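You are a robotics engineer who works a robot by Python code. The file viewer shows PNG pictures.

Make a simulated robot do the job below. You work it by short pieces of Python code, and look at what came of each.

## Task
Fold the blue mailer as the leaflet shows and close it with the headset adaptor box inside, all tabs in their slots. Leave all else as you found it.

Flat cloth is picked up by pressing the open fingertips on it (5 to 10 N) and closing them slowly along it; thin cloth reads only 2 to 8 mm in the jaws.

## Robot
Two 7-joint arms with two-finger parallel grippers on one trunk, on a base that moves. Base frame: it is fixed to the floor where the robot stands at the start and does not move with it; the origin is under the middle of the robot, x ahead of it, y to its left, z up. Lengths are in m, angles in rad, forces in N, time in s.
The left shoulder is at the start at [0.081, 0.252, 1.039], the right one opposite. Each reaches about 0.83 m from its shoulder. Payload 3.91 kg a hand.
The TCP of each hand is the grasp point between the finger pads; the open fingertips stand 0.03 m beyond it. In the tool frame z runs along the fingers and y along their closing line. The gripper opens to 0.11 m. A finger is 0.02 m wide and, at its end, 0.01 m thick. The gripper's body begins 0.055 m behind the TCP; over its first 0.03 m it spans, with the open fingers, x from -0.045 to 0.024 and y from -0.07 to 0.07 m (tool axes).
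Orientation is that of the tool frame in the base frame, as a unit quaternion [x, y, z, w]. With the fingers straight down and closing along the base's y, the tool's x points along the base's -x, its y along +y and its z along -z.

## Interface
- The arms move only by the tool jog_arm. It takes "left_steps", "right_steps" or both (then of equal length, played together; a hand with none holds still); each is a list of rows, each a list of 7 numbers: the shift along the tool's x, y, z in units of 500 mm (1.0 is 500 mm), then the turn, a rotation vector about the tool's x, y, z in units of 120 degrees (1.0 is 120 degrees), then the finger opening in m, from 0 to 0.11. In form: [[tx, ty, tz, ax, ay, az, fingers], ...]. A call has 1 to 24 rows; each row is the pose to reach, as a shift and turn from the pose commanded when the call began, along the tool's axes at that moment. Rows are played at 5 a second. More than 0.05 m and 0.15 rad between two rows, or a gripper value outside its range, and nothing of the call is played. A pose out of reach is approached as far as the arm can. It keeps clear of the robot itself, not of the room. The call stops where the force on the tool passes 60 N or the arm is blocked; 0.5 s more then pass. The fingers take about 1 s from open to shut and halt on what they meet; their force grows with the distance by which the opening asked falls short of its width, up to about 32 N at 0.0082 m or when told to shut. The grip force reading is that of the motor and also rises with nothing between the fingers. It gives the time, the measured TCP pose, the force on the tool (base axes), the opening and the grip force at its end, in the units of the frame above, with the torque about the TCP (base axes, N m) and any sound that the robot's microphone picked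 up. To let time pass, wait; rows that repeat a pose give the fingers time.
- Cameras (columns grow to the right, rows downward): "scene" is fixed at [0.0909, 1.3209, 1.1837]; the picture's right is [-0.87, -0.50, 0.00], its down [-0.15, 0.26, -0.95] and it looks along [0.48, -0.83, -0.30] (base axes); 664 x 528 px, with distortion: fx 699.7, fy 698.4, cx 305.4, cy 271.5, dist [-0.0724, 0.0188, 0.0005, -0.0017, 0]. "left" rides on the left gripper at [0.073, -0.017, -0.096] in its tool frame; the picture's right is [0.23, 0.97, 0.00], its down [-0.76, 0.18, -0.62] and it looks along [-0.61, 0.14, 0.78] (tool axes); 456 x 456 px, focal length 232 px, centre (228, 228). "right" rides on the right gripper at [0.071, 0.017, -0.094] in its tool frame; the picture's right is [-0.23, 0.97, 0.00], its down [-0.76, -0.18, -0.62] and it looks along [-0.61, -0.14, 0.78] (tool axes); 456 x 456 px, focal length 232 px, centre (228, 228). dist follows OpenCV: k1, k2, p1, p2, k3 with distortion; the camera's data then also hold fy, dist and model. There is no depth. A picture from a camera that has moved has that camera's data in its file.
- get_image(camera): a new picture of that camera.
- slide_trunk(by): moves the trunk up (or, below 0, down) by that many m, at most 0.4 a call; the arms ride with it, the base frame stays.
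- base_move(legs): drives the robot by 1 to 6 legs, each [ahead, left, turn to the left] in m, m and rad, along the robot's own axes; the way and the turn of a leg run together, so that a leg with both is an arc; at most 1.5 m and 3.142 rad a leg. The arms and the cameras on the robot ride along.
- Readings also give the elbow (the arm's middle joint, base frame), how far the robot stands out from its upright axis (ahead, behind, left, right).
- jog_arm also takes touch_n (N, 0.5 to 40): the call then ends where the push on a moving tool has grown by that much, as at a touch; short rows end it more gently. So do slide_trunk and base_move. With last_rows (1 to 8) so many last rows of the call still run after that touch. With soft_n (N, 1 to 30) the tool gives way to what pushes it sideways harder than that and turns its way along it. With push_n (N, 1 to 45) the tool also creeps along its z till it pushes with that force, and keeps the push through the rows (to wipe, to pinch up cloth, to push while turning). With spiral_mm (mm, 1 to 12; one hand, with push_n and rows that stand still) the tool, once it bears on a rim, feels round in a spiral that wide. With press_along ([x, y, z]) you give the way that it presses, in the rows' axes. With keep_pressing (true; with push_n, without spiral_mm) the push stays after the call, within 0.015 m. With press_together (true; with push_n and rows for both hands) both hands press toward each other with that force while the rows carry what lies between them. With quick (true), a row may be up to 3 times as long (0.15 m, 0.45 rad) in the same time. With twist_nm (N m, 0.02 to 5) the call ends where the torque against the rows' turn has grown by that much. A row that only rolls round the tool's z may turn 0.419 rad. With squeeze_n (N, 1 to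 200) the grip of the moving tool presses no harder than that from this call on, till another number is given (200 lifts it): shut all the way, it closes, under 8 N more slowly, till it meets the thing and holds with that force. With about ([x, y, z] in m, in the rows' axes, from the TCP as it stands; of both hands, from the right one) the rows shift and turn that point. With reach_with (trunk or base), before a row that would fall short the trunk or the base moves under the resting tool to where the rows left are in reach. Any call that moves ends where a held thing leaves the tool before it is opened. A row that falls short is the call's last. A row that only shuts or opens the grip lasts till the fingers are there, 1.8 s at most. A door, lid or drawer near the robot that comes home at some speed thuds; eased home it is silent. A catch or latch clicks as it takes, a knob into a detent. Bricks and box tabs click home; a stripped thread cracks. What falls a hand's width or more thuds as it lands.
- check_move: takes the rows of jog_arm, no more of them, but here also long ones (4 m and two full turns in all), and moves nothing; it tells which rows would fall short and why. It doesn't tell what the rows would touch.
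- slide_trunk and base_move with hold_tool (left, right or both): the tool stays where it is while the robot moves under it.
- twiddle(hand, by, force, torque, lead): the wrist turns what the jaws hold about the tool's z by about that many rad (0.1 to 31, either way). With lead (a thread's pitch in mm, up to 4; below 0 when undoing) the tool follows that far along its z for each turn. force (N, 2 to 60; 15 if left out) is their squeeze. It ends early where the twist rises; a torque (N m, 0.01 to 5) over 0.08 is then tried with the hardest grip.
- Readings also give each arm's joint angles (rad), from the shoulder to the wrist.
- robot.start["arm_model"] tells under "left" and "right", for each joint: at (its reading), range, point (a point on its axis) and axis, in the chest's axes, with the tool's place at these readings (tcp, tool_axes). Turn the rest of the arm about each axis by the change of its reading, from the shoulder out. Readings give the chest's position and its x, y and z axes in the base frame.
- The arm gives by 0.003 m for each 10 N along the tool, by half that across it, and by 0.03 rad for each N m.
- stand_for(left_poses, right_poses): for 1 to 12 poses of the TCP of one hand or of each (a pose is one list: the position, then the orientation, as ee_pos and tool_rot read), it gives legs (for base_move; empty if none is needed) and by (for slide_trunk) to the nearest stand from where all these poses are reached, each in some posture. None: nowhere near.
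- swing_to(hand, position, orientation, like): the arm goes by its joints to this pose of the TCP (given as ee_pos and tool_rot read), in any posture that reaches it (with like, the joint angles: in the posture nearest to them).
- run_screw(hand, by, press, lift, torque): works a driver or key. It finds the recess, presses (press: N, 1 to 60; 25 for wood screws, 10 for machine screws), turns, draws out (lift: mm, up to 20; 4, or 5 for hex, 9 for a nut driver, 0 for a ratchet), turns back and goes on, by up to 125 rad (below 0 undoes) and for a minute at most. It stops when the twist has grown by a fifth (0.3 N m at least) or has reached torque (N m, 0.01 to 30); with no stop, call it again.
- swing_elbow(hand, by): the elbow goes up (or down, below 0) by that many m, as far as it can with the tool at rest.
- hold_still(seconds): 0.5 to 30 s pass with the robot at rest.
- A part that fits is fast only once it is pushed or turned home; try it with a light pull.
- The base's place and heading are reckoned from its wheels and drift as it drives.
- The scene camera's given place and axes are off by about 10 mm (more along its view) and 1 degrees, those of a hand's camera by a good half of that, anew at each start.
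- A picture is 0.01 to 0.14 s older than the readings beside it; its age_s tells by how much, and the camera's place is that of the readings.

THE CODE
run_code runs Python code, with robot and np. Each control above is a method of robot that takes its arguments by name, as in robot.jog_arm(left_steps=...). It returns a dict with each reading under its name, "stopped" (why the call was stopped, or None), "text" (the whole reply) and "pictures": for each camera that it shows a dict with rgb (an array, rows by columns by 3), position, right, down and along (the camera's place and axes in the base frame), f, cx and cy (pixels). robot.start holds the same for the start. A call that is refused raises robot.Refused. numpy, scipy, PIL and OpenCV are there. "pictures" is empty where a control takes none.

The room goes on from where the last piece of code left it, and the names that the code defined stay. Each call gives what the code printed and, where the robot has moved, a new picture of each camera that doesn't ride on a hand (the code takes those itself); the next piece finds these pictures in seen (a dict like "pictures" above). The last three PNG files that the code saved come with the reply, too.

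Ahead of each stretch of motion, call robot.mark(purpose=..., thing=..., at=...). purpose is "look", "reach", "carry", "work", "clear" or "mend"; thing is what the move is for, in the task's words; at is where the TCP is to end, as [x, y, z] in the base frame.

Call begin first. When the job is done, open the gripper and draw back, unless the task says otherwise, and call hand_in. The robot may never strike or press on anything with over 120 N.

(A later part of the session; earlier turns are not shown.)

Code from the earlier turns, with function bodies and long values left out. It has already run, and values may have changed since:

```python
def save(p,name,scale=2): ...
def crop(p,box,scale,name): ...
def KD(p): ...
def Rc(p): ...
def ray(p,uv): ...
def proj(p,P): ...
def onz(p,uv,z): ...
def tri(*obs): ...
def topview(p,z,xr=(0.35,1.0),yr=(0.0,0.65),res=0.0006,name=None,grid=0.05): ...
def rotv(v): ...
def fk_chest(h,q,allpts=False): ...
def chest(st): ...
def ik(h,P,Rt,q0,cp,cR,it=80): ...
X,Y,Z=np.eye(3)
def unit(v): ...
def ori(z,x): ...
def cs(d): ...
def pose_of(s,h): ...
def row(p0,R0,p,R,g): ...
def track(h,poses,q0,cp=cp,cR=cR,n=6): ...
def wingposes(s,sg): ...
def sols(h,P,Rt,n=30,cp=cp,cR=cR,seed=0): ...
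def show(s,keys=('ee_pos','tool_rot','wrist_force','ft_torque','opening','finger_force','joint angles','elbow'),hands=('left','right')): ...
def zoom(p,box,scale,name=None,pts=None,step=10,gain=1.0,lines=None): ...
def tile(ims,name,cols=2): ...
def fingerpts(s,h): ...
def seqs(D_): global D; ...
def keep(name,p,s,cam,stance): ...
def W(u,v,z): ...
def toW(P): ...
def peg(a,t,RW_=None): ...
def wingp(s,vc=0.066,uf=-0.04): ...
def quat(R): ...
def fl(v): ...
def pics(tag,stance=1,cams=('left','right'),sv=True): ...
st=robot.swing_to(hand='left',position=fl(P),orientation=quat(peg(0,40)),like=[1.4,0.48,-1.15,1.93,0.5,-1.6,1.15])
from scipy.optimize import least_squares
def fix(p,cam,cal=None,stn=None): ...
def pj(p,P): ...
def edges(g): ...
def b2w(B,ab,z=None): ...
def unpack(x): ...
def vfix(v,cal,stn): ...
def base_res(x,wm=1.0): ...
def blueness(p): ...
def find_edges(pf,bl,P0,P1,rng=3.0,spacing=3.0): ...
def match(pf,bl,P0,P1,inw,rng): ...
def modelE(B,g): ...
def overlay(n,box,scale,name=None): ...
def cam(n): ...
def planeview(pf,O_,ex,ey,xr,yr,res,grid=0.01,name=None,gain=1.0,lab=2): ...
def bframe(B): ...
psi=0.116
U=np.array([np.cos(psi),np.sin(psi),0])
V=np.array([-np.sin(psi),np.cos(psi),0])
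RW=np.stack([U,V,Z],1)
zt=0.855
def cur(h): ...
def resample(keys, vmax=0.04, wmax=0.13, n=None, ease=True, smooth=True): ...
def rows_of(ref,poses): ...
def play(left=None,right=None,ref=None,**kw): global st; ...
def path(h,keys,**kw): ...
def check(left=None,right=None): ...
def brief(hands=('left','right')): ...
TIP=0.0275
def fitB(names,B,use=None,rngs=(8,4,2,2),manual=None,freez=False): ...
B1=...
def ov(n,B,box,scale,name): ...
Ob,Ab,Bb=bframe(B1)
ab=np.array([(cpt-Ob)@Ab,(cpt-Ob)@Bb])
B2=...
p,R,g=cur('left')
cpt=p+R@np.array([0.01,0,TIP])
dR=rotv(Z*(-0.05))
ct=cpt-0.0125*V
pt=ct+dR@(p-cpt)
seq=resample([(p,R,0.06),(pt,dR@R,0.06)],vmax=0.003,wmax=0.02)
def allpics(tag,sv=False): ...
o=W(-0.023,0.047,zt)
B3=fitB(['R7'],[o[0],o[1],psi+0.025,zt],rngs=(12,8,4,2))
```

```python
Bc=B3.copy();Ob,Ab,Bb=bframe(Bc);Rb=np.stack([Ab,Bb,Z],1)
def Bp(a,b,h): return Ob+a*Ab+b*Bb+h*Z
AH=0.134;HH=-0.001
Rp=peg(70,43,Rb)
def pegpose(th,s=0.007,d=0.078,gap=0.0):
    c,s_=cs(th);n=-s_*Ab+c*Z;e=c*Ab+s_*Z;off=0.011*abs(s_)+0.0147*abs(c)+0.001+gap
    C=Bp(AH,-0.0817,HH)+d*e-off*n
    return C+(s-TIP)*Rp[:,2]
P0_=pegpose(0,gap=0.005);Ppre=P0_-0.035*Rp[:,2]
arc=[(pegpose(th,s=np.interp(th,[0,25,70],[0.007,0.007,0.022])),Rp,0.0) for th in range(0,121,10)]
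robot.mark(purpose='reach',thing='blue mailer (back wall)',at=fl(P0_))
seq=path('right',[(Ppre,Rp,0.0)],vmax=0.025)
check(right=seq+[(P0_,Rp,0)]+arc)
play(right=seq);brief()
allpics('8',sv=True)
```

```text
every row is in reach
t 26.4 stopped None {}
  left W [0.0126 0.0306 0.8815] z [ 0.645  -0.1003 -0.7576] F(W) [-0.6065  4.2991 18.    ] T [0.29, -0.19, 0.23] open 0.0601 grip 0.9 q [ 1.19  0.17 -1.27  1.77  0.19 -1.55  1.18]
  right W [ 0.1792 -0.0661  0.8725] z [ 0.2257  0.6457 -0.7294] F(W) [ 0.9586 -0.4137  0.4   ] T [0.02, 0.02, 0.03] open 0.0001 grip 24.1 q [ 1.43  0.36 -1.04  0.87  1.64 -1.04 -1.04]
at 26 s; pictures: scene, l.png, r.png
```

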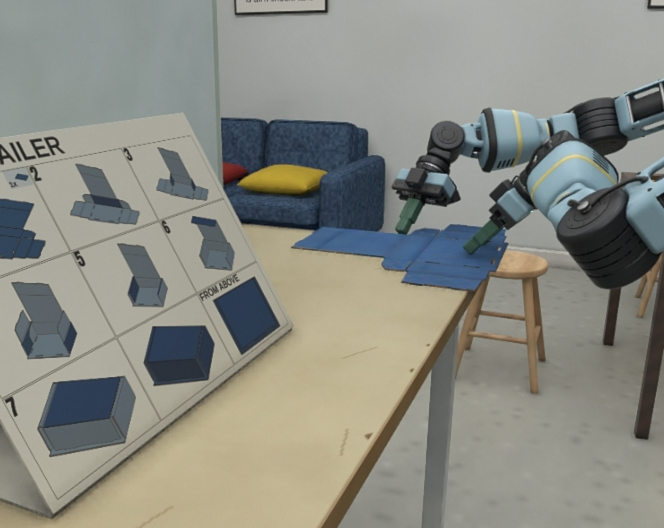

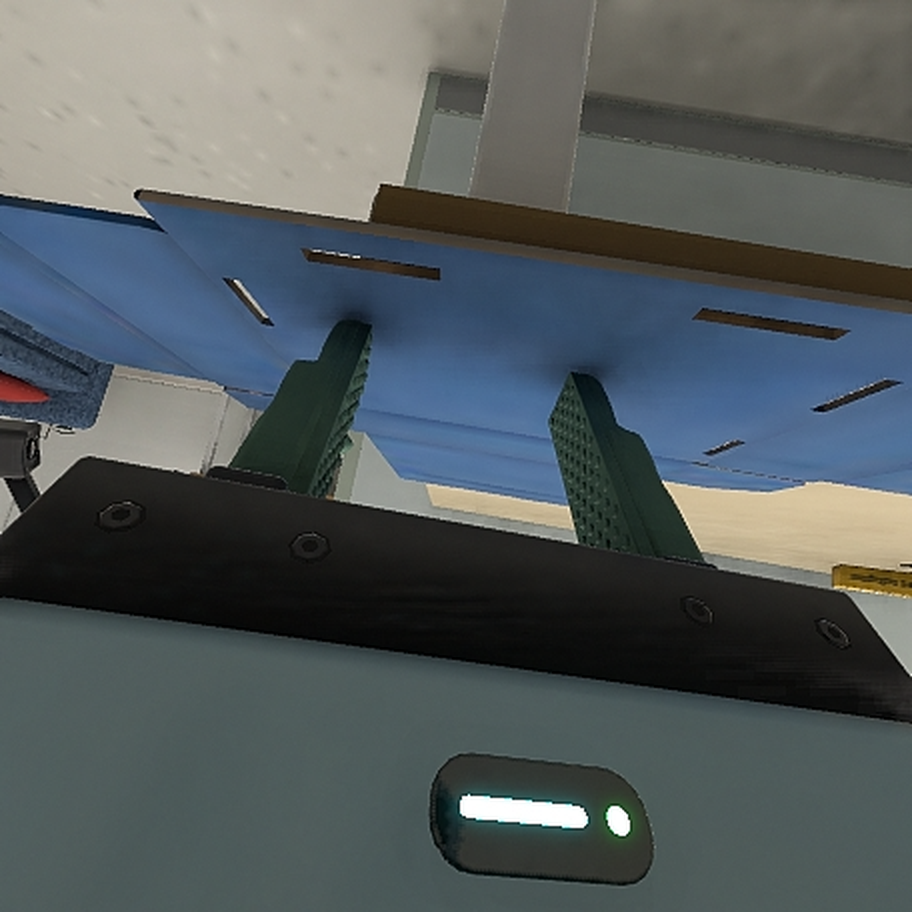

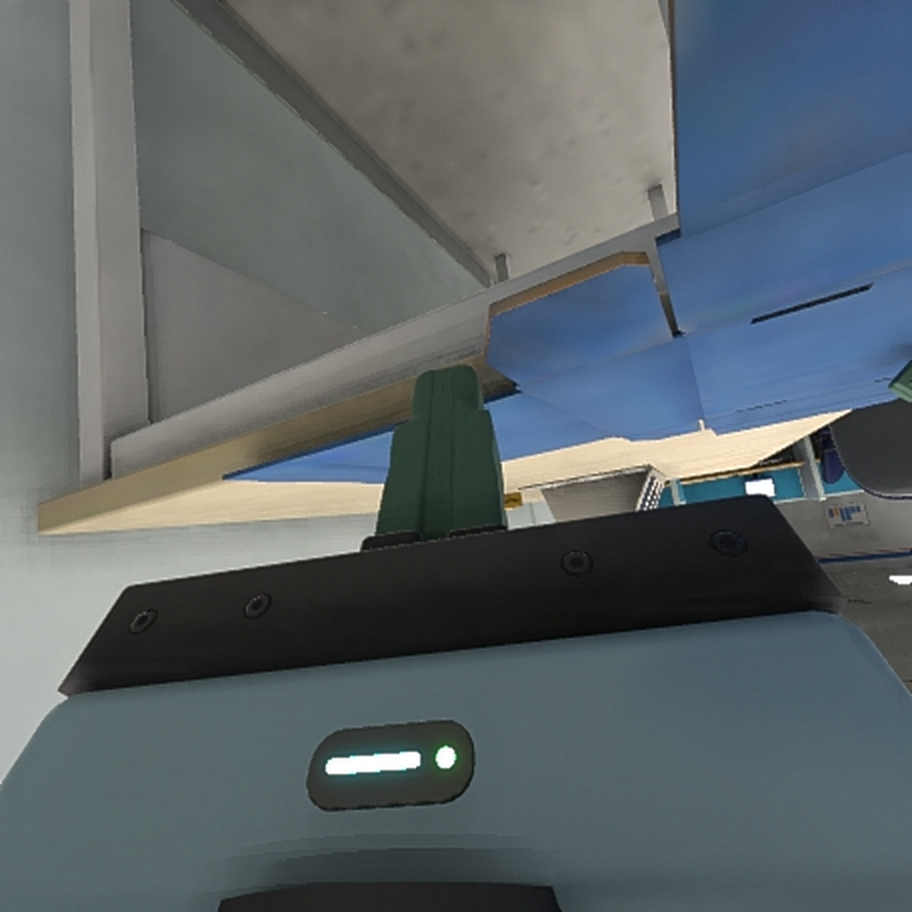

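```python
BL_=fitB(['L8'],Bc,rngs=(8,4,2));BR_=fitB(['R8'],Bc,rngs=(8,4,2),freez=True);fitB(['S8'],Bc,rngs=(3,2))
ov('R8',BR_,(0,0,456,280),3,'a.png')
print(tri((cam('R8'),(20,263.5)),(cam('R3'),(44,214))),toW(tri((cam('R8'),(20,265)),(cam('R3'),(44,214)))[0]))
```

```text
{'L8': (315, 0.27)} W [-0.0242  0.047   0.855 ] yaw 0.0215
{'R8': (158, 0.28)} W [-0.0217  0.0483  0.8546] yaw 0.0284
{'S8': (70, 0.26)} W [-0.0214  0.0486  0.855 ] yaw 0.0227
(array([1.0454, 0.2025, 0.8425]), [0.0, 0.0]) [0.6348 0.0077 0.8467]
at 26 s; pictures: a.png
```

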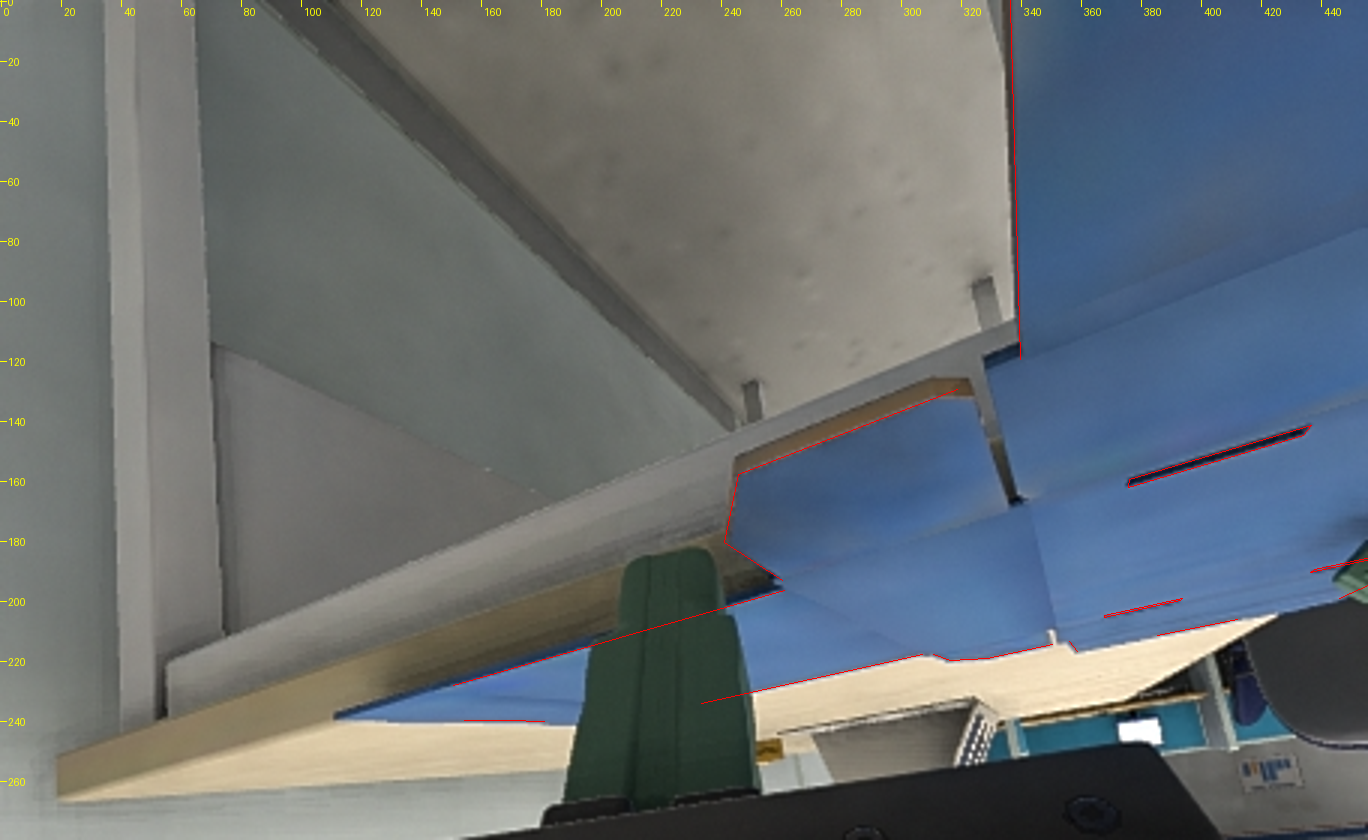

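```python
Bc=np.array([*W(-0.0217,0.0483,0)[:2],psi+0.025,zt]);Ob,Ab,Bb=bframe(Bc);Rb=np.stack([Ab,Bb,Z],1)
def arcp(th): return (pegpose(th,s=np.interp(th,[0,25,70],[0.007,0.007,0.022])),Rp,0.0)
robot.mark(purpose='work',thing='blue mailer (back wall)',at=fl(arcp(60)[0]))
seq=path('right',[(pegpose(0,gap=0.005),Rp,0)],vmax=0.012)+[arcp(th) for th in(0,4,10,18,26,34,42,50,56,60)]
play(right=seq);brief()
allpics('9',sv=True)
```

```text
t 29.6 stopped None {}
  left W [0.0101 0.0314 0.8841] z [ 0.6426 -0.0926 -0.7606] F(W) [-4.5449  5.06   16.3   ] T [0.45, -0.06, 0.31] open 0.0607 grip 2.8 q [ 1.2   0.17 -1.27  1.77  0.2  -1.57  1.17]
  right W [ 0.1694 -0.0394  0.9176] z [ 0.2318  0.6407 -0.732 ] F(W) [ 3.5487 -7.5615 -1.7   ] T [-0.02, -0.06, -0.09] open 0.0001 grip 23.9 q [ 1.48  0.41 -1.1   1.07  1.6  -1.04 -0.83]
at 30 s; pictures: scene, l.png, r.png
```

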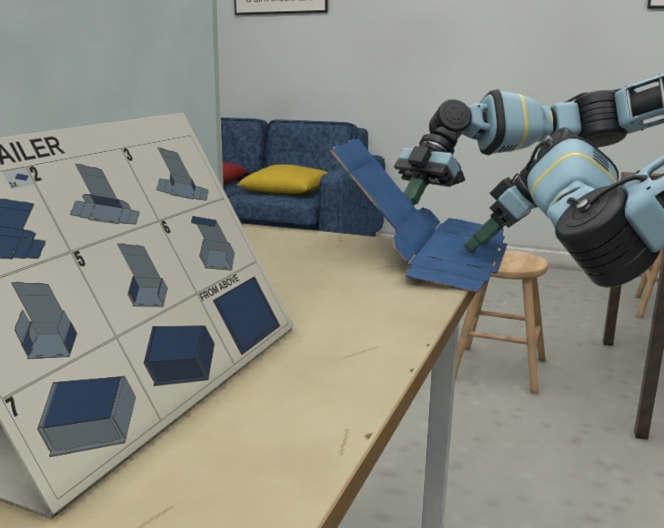

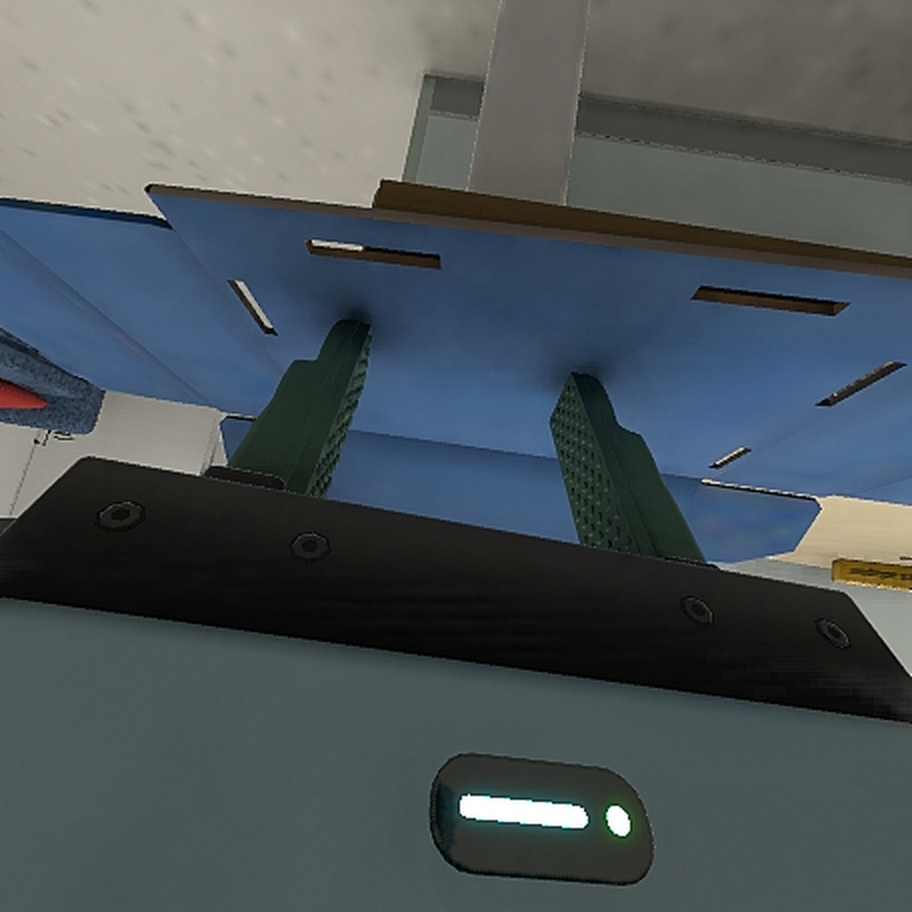

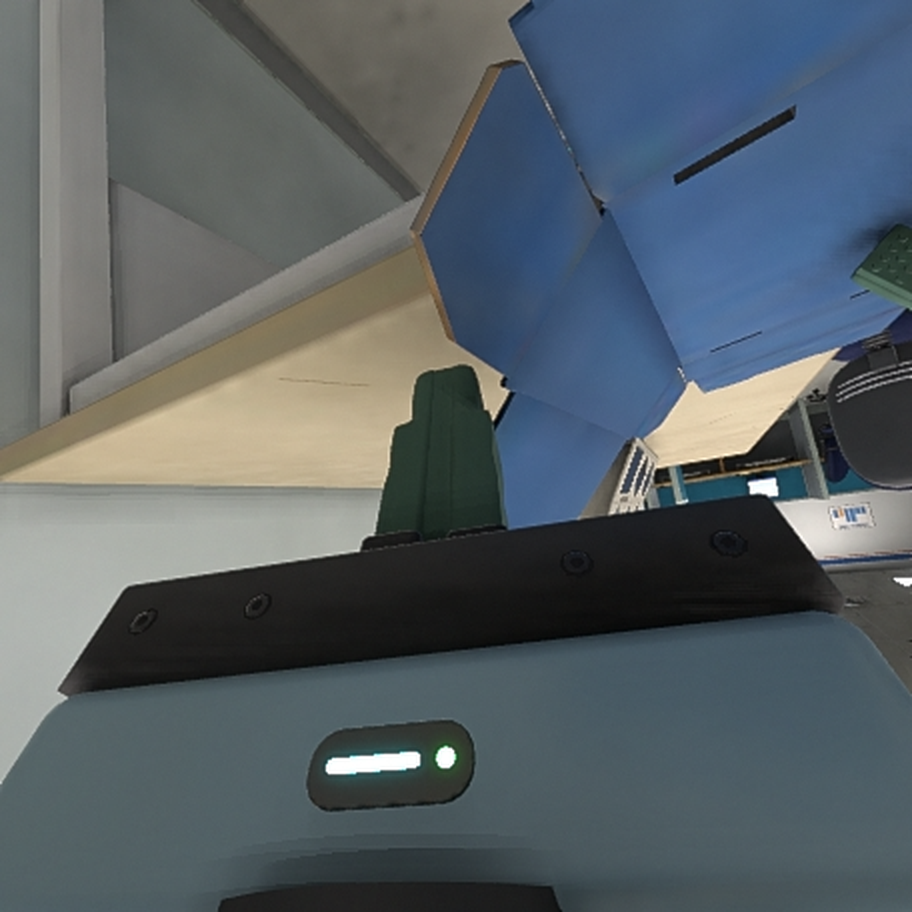

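```python
TH=0.0018
PAN={ # name: (parent, hinge point (a,b), hinge axis sign handled by outward dir, outline)
 'base':(None,None,None,[(0,-0.0937),(0,0.0937),(0.134,0.0937),(0.134,-0.0937)]),
 'back':('base',(0.134,0),(1,0),[(0.134,-0.09),(0.134,0.09),(0.1855,0.09),(0.1855,-0.09)]),
 'lid':('back',(0.187,0),(1,0),[(0.187,-0.0817),(0.187,0.0817),(0.308,0.0817),(0.308,-0.0817)]),
 'front':('lid',(0.308,0),(1,0),[(0.308,-0.0817),(0.308,0.0817),(0.3575,0.0817),(0.3575,0.059),(0.3605,0.057),(0.3605,0.033),(0.3575,0.031),(0.3575,-0.031),(0.3605,-0.033),(0.3605,-0.057),(0.3575,-0.059),(0.3575,-0.0817)])}
for s,n in((1,'L'),(-1,'R')):
    f=lambda pts:[(a,s*b) for a,b in pts][::s]
    PAN['ear'+n]=('back',(0,s*0.09),(0,s),f([(0.137,0.09),(0.137,0.1468),(0.168,0.1468),(0.182,0.1235),(0.1843,0.09)]))
    PAN['wall'+n]=('base',(0,s*0.093),(0,s),f([(0.0092,0.093),(0.0092,0.1465),(0.134,0.1465),(0.134,0.093)]))
    PAN['spine'+n]=('wall'+n,(0,s*0.1465),(0,s),f([(0.013,0.1465),(0.013,0.1525),(0.131,0.1525),(0.131,0.1465)]))
    PAN['flap'+n]=('spine'+n,(0,s*0.1525),(0,s),f([(0.0135,0.1525),(0.0168,0.2034),(0.028,0.2034),(0.030,0.2064),(0.050,0.2064),(0.052,0.2034),(0.092,0.2034),(0.094,0.2064),(0.115,0.2064),(0.117,0.2034),(0.1274,0.2034),(0.1305,0.1525)]))
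KEYS=['u','v','z','yaw','pitch','roll']+[k for k in PAN if k!='base']
def frames(m):
    R=RW@rotv(Z*m['yaw'])@rotv(Y*m['pitch'])@rotv(X*m['roll']);F={'base':(R,W(m['u'],m['v'],m['z']))}
    for k,(par,hp,od,_) in PAN.items():
        if par is None: continue
        Rp_,tp=F[par];h=np.array([hp[0],hp[1],-TH/2]);ax=np.cross([od[0],od[1],0],Z);Rk=rotv(ax*np.radians(m[k]))
        F[k]=(Rp_@Rk,tp+Rp_@(h-Rk@h))
    return F
def mp(F,k,ab,h=0.0): return F[k][1]+F[k][0]@np.array([ab[0],ab[1],h])
SLOTS=[[(a0,s*b0),(a1,s*b0),(a1,s*b1),(a0,s*b1)] for s in(1,-1) for a0,a1,b0,b1 in((0.0271,0.0526,0.084,0.0887),(0.0915,0.117,0.084,0.0887),(0.0083,0.0132,0.0291,0.0608))]
def mlines(m,pf):
    F=frames(m);out=[]
    for k,(_,_,_,ol) in PAN.items():
        h=0 if (pf['position']-mp(F,k,ol[0]))@F[k][0][:,2]>0 else -TH
        for o in([ol]+(SLOTS if k=='base' else [])):
            for i in range(len(o)):
                a,b=mp(F,k,o[i],h),mp(F,k,o[(i+1)%len(o)],h);da,db=(a-pf['position'])@pf['along'],(b-pf['position'])@pf['along']
                if max(da,db)<0.02: continue
                if da<0.02:a=a+(b-a)*(0.02-da)/(db-da)
                if db<0.02:b=b+(a-b)*(0.02-db)/(da-db)
                out.append(pj(pf,np.array([a,b])))
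    return out
def ovm(n,m,box,scale,name=None,gain=1.0): pf=cam(n);return zoom(pf,box,scale,name,lines=mlines(m,pf),step=20,gain=gain)
def fitm(m,free,obs,prior=None):
    def mk(x): d=dict(m);d.update(zip(free,x));return d
    pf={o[0]:cam(o[0]) for o in obs}
    def f(x):
        d=mk(x);F=frames(d);r=[]
        for o in obs:
            n,k,ab,uv=o[:4];h=o[4] if len(o)>4 else (0 if (pf[n]['position']-mp(F,k,ab))@F[k][0][:,2]>0 else -TH)
            r+=list(pj(pf[n],mp(F,k,ab,h))[0]-np.array(uv))
        for k,(mu,sd) in (prior or {}).items(): r.append((d[k]-mu)/sd)
        return np.array(r)
    so=least_squares(f,[m[k] for k in free],x_scale=[0.01 if k in KEYS[:6] else 5 for k in free],loss='soft_l1',f_scale=1.5)
    d=mk(so.x);print({k:round(float(d[k]),4 if k in KEYS[:6] else 1) for k in free},'res',np.round(f(so.x),1));return d
M0={k:0.0 for k in KEYS};M0.update(u=-0.0217,v=0.0483,z=zt,yaw=0.025)
m=dict(M0,back=52)
M9=fitm(m,['u','v','z','yaw','pitch','roll','back','lid','earR'],[('L9','base',(0,-0.0937),(75,95.5)),('L9','base',(0.0083,0.0608),(424.5,151)),('L9','base',(0.0083,-0.0608),(153,119.5)),('L9','base',(0.117,0.0887),(362,233)),('L9','earL',(0.168,0.1468),(398,274)),('R9','base',(0.134,-0.092),(302,104)),('R9','earR',(0.168,-0.1468),(210,116)),('R9','earR',(0.182,-0.1235),(227.5,168)),('R9','lid',(0.187,-0.0817),(256.5,196)),('R9','base',(0.134,0.092),(340,184)),('R9','base',(0.117,-0.0887),(338,88)),('S9','front',(0.3575,0.0817),(331.5,149)),('S9','front',(0.3575,-0.0817),(358.5,139))])
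ovm('R9',M9,(100,0,456,280),3.5,'a.png');ovm('S9',M9,(310,120,520,310),5,'b.png');ovm('L9',M9,(0,80,456,300),3,'c.png');
```

```text
{'u': -0.0229, 'v': 0.0505, 'z': 0.8516, 'yaw': 0.0403, 'pitch': -0.1112, 'roll': -0.0079, 'back': 39.0, 'lid': 3.0, 'earR': -0.5} res [-1.9 -0.2  5.9  0.1  0.6 -0.7 -1.3  1.2 -0.3  0.9 -0.3 -0.1  0.2  0.2 -2.   1.5  0.9 -0.9 -1.7 -2.2 -1.4  0.1  0.4  1.7  1.2  0.3]
at 30 s; pictures: a.png, b.png, c.png
```

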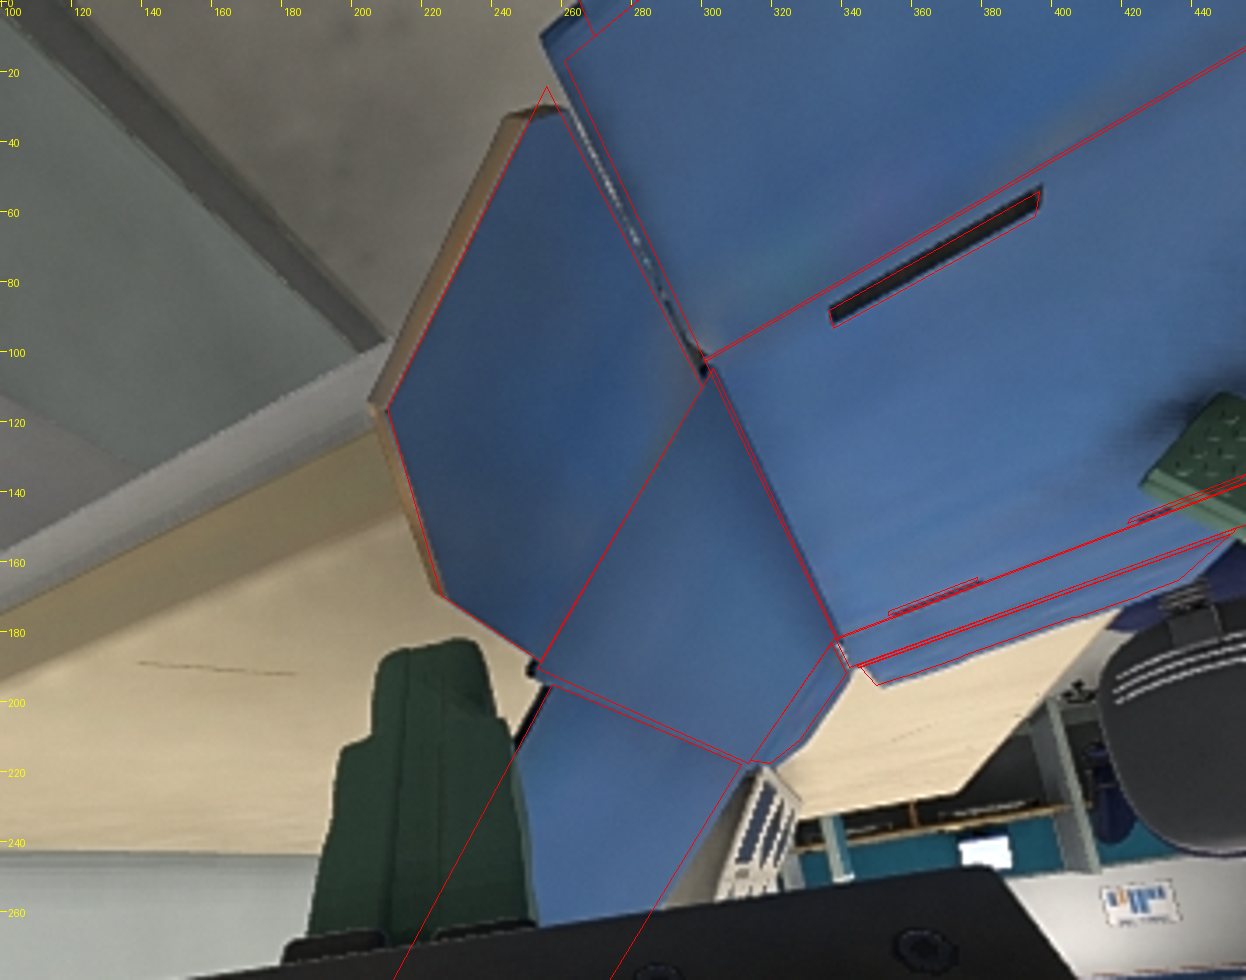

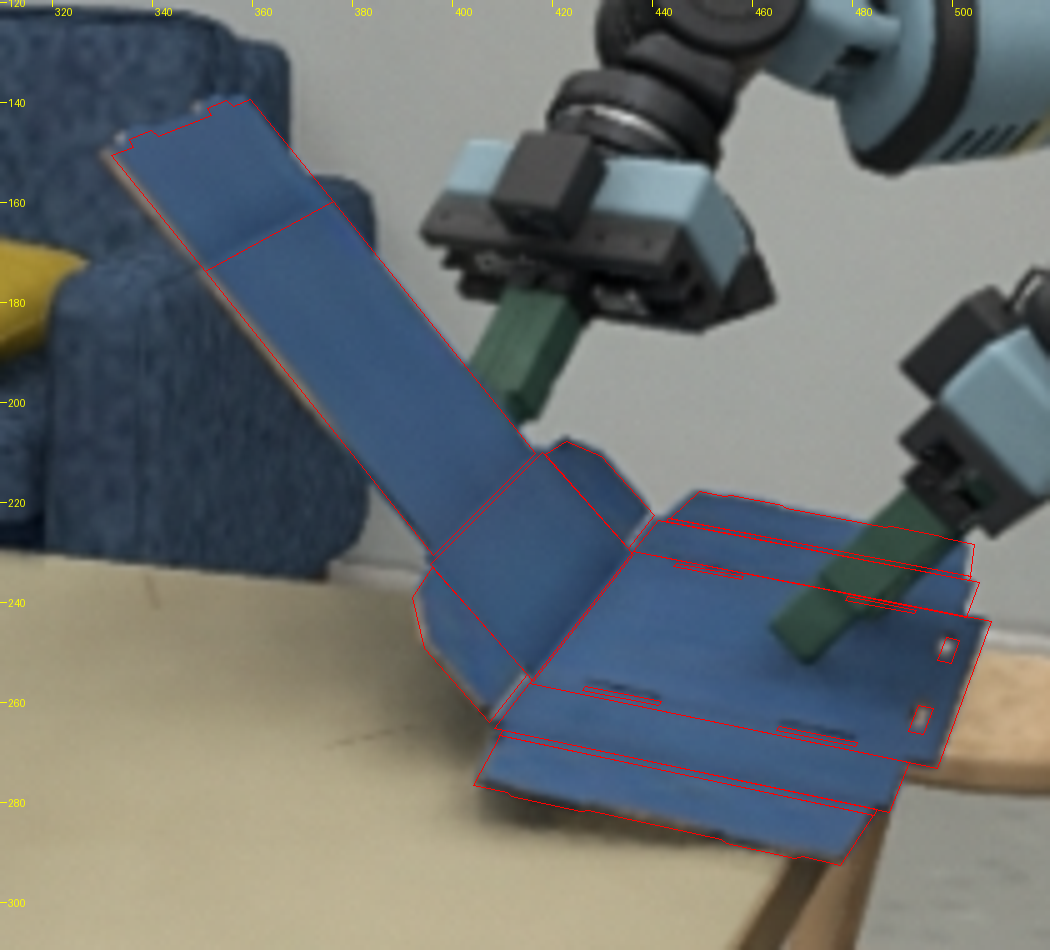

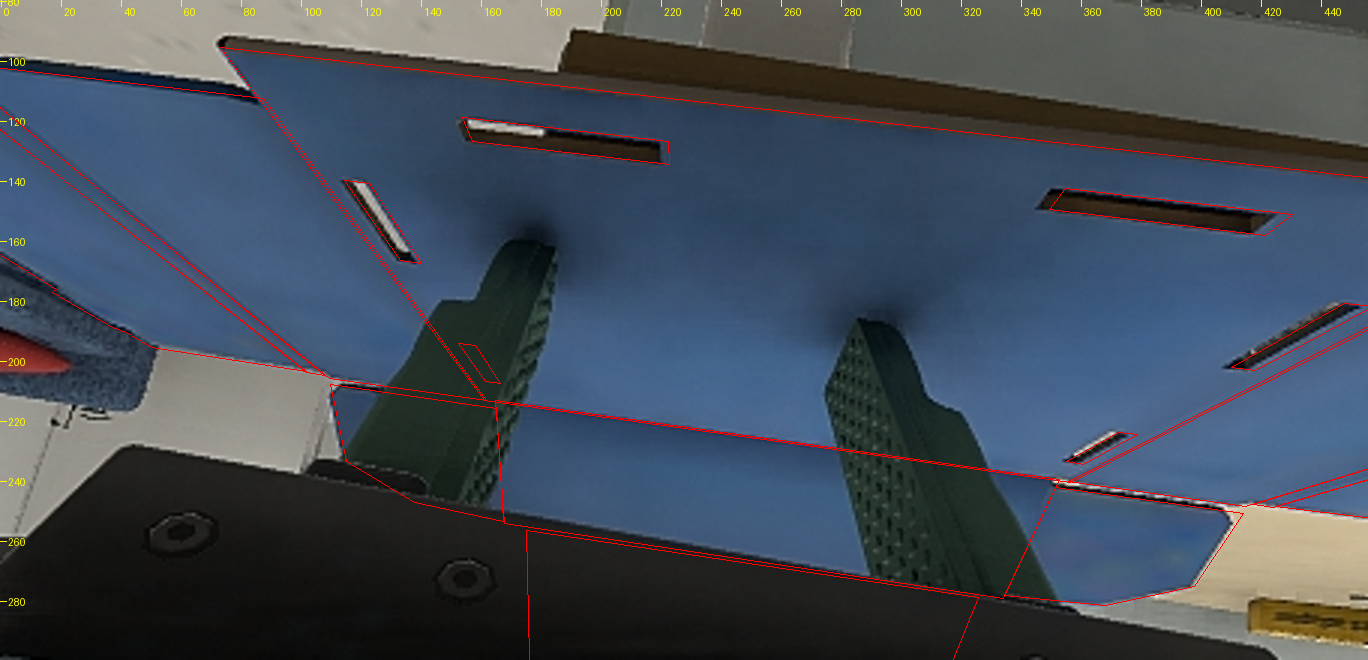

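```python
def setB(m):
    global Ob,Ab,Bb,Rb
    Ob=W(m['u'],m['v'],zt);Rb=RW@rotv(Z*m['yaw']);Ab,Bb=Rb[:,0],Rb[:,1]
setB(dict(u=-0.023,v=0.050,yaw=0.035))
def arcq(th): return (pegpose(th,s=0.0145,d=np.interp(th,[60,85],[0.078,0.071])),Rp,0.0)
robot.mark(purpose='work',thing='blue mailer (back wall)',at=fl(arcq(120)[0]))
seq=[arcq(th) for th in(63,68,75,83,91,99,107,114,119,122)]
print(toW(cur('right')[0]),toW(seq[0][0]))
play(right=seq);brief()
allpics('10',sv=True)
```

```text
[ 0.1694 -0.0394  0.9176] [ 0.1614 -0.0336  0.9243]
t 32.1 stopped None {}
  left W [0.0104 0.03   0.8818] z [ 0.6439 -0.1074 -0.7575] F(W) [-1.9971  4.4611 16.1   ] T [0.27, -0.12, -0.02] open 0.06 grip 0.3 q [ 1.19  0.17 -1.26  1.78  0.2  -1.55  1.17]
  right W [ 0.0894 -0.0329  0.9354] z [ 0.2217  0.6434 -0.7328] F(W) [ 2.6057 -0.1023  1.4   ] T [0.02, -0.08, -0.06] open 0.0001 grip 23.9 q [ 1.42  0.61 -1.14  1.54  1.5  -0.99 -0.53]
at 32 s; pictures: scene, l.png, r.png
```

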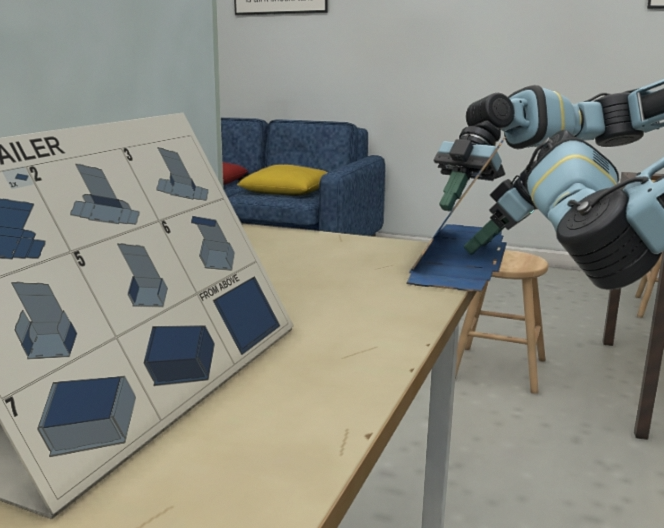

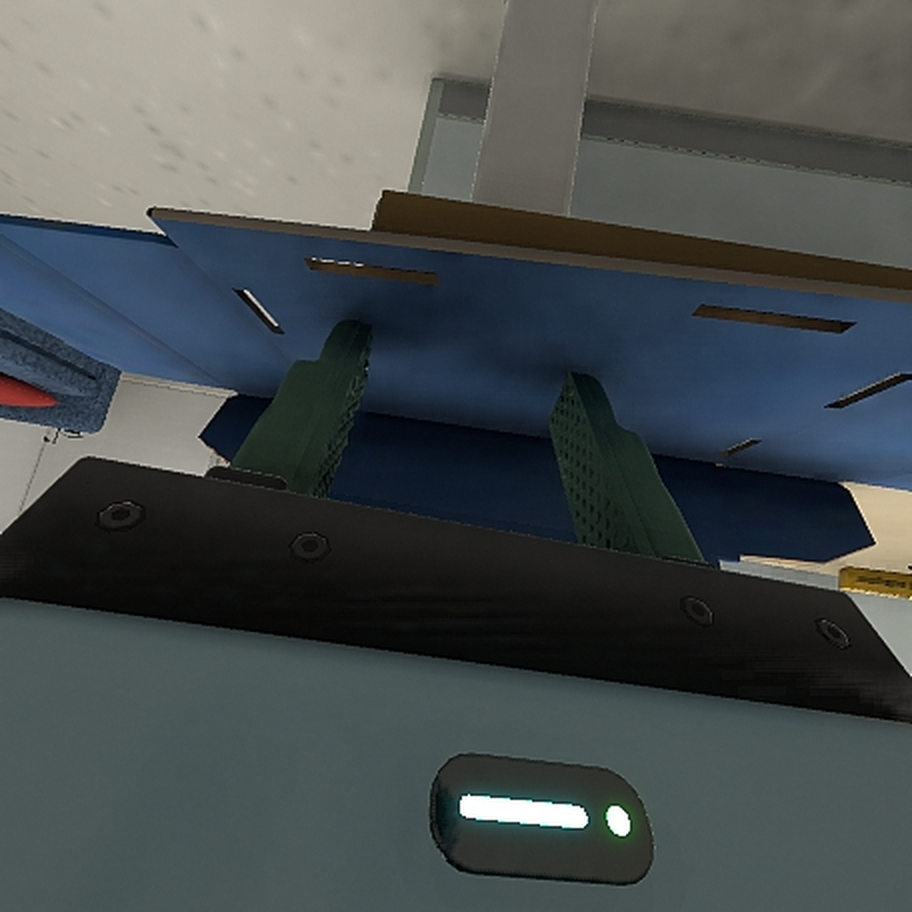

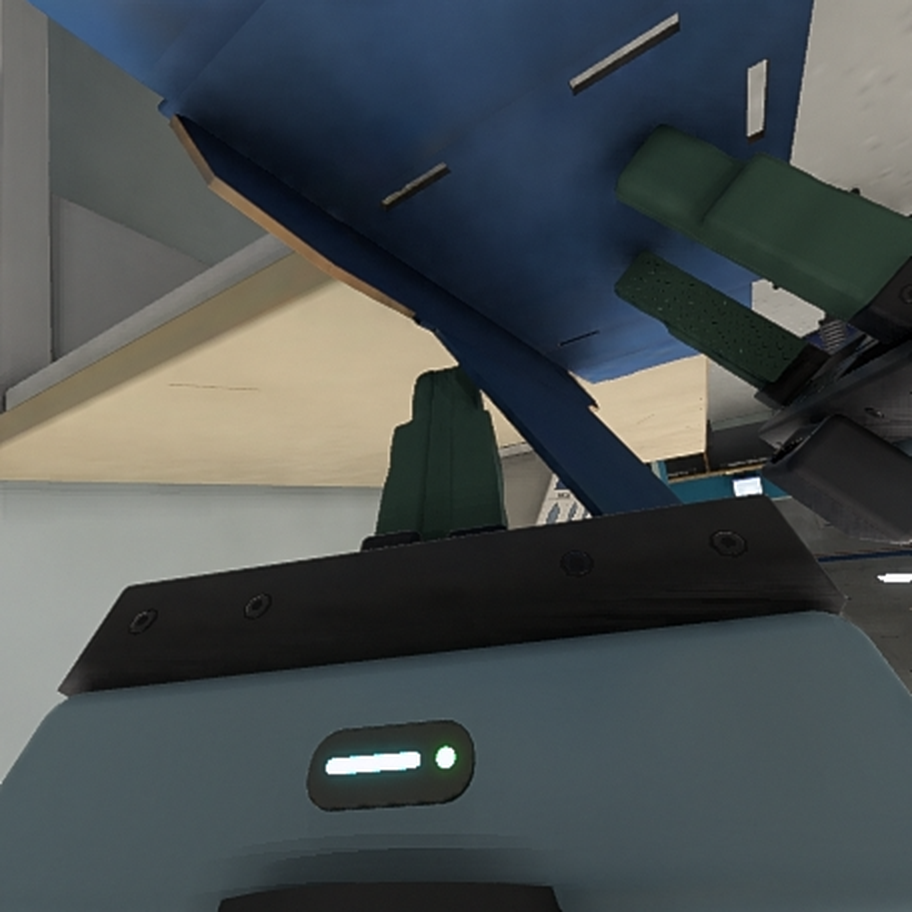

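```python
m=dict(M9,z=zt,pitch=0,roll=0,back=118)
M10=fitm(m,['u','v','yaw','back','lid'],[('L10','base',(0,-0.0937),(76,108)),('L10','base',(0.0083,-0.0608),(152,128.5)),('L10','earL',(0.168,0.1468),(437,272)),('L10','earR',(0.168,-0.1468),(99.5,218)),('R10','earR',(0.168,-0.1468),(108,88)),('R10','earR',(0.182,-0.1235),(168,132)),('R10','base',(0.117,-0.0887),(190,100)),('R10','base',(0.0271,-0.0887),(339,6.5)),('S10','front',(0.3575,0.0817),(501,139))])
ovm('S10',M10,(380,100,540,310),5,'b.png')
robot.mark(purpose='work',thing='blue mailer (back wall)',at=fl(arcq(88)[0]))
play(right=[arcq(th) for th in(118,110,101,93,88)]);brief()
allpics('11',sv=True)
```

```text
{'u': -0.0231, 'v': 0.0488, 'yaw': 0.0566, 'back': 121.8, 'lid': 1.4} res [-3.7 -0.1 -1.1  0.  -0.8 -1.2 -1.1 -0.3  2.1  1.9 -0.9 -0.9  0.5  3.2  0.2  5.1 -1.5 12.4]
t 33.4 stopped None {}
  left W [0.0106 0.0297 0.8817] z [ 0.6442 -0.1056 -0.7576] F(W) [-3.0068  3.572  16.7   ] T [0.27, -0.1, 0.07] open 0.06 grip 0.2 q [ 1.19  0.17 -1.26  1.77  0.2  -1.55  1.17]
  right W [ 0.1232 -0.0355  0.9324] z [ 0.2151  0.644  -0.7341] F(W) [ 1.6307 -0.6934  0.8   ] T [-0.01, 0.06, 0.01] open 0.0001 grip 24.7 q [ 1.44  0.53 -1.12  1.35  1.55 -1.03 -0.65]
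at 33 s; pictures: scene, b.png, l.png, r.png
```

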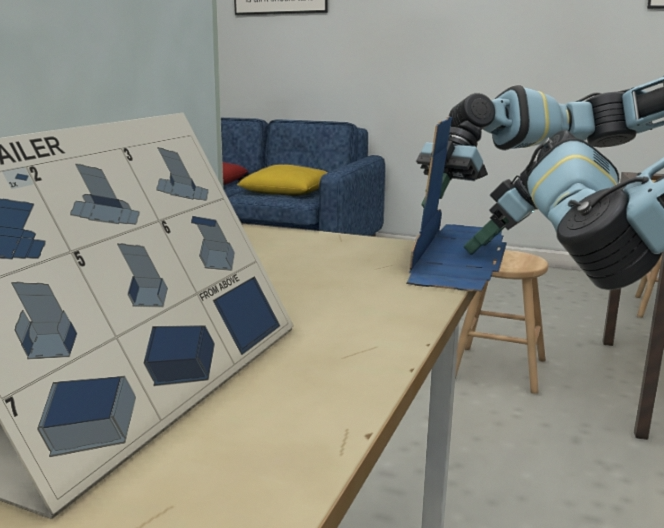

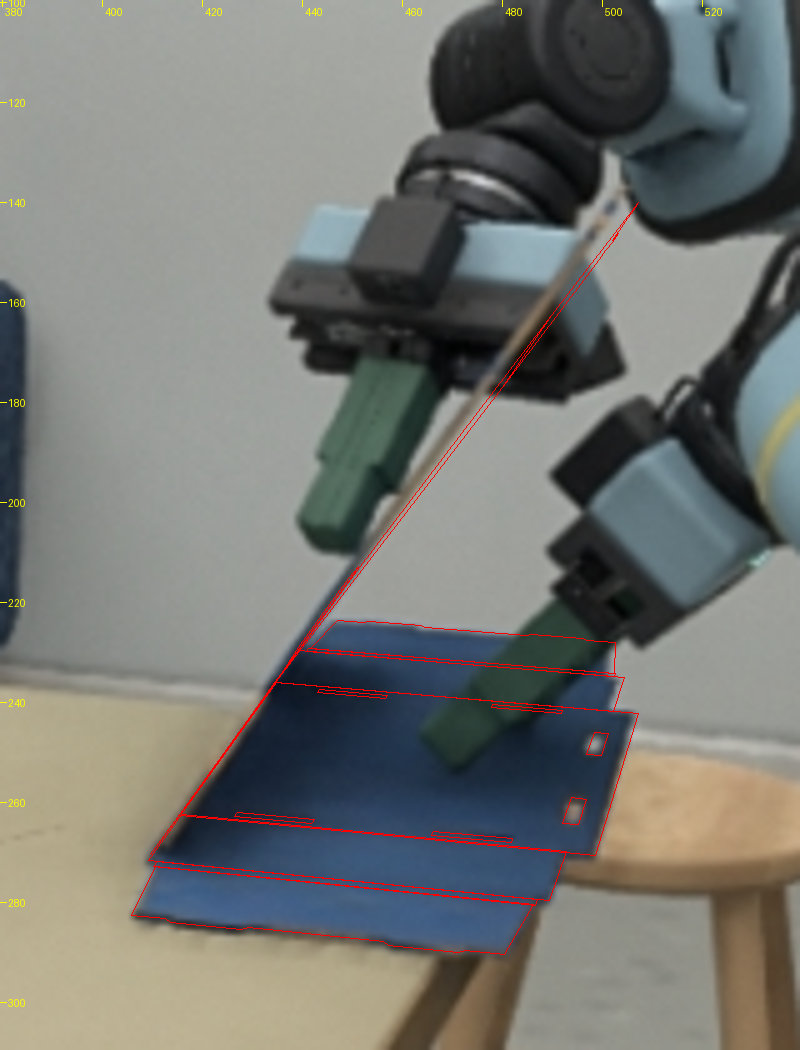

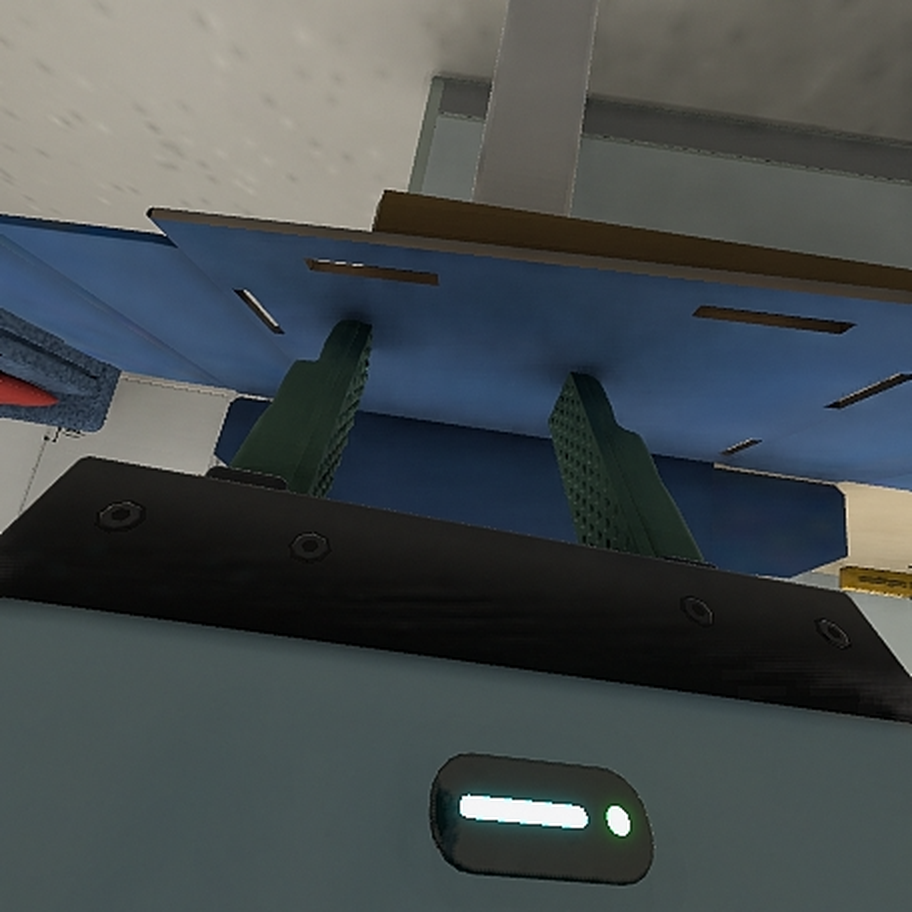

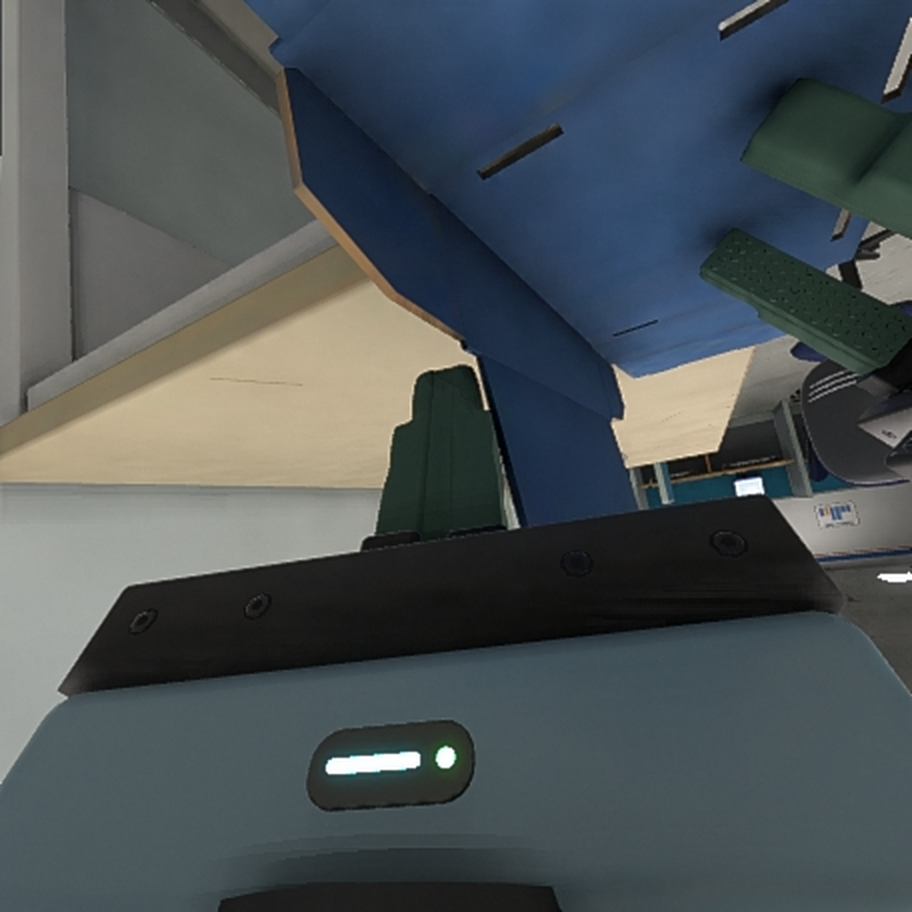

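```python
M11=fitm(dict(M10,back=95),['u','v','yaw','back','lid'],[('L11','base',(0,-0.0937),(76,108)),('L11','base',(0.0083,-0.0608),(152,128.5)),('L11','earL',(0.168,0.1468),(423,277)),('R11','earR',(0.168,-0.1468),(150.5,91)),('R11','earR',(0.182,-0.1235),(196,146)),('R11','base',(0.117,-0.0887),(238.5,85.5)),('R11','earL',(0.168,0.1468),(311.5,207)),('S11','front',(0.3575,0.0817),(439,123.5))])
ovm('S11',M11,(380,100,540,310),5,'b.png');zoom(R11,(200,150,330,280),7,'a.png',gain=1.5);ovm('R11',M11,(100,0,456,280),3.5,'c.png')
print(robot.get_image(camera='scene')['text'])
```

```text
{'u': -0.0214, 'v': 0.0487, 'yaw': 0.0427, 'back': 95.2, 'lid': 2.1} res [-4.5  0.8 -1.5  1.6 -5.5  1.1  1.3  1.2  1.2  0.4  0.5  1.7 -3.  -2.5 -0.2  3.4]
taken
at 33 s; pictures: b.png, a.png, c.png
```

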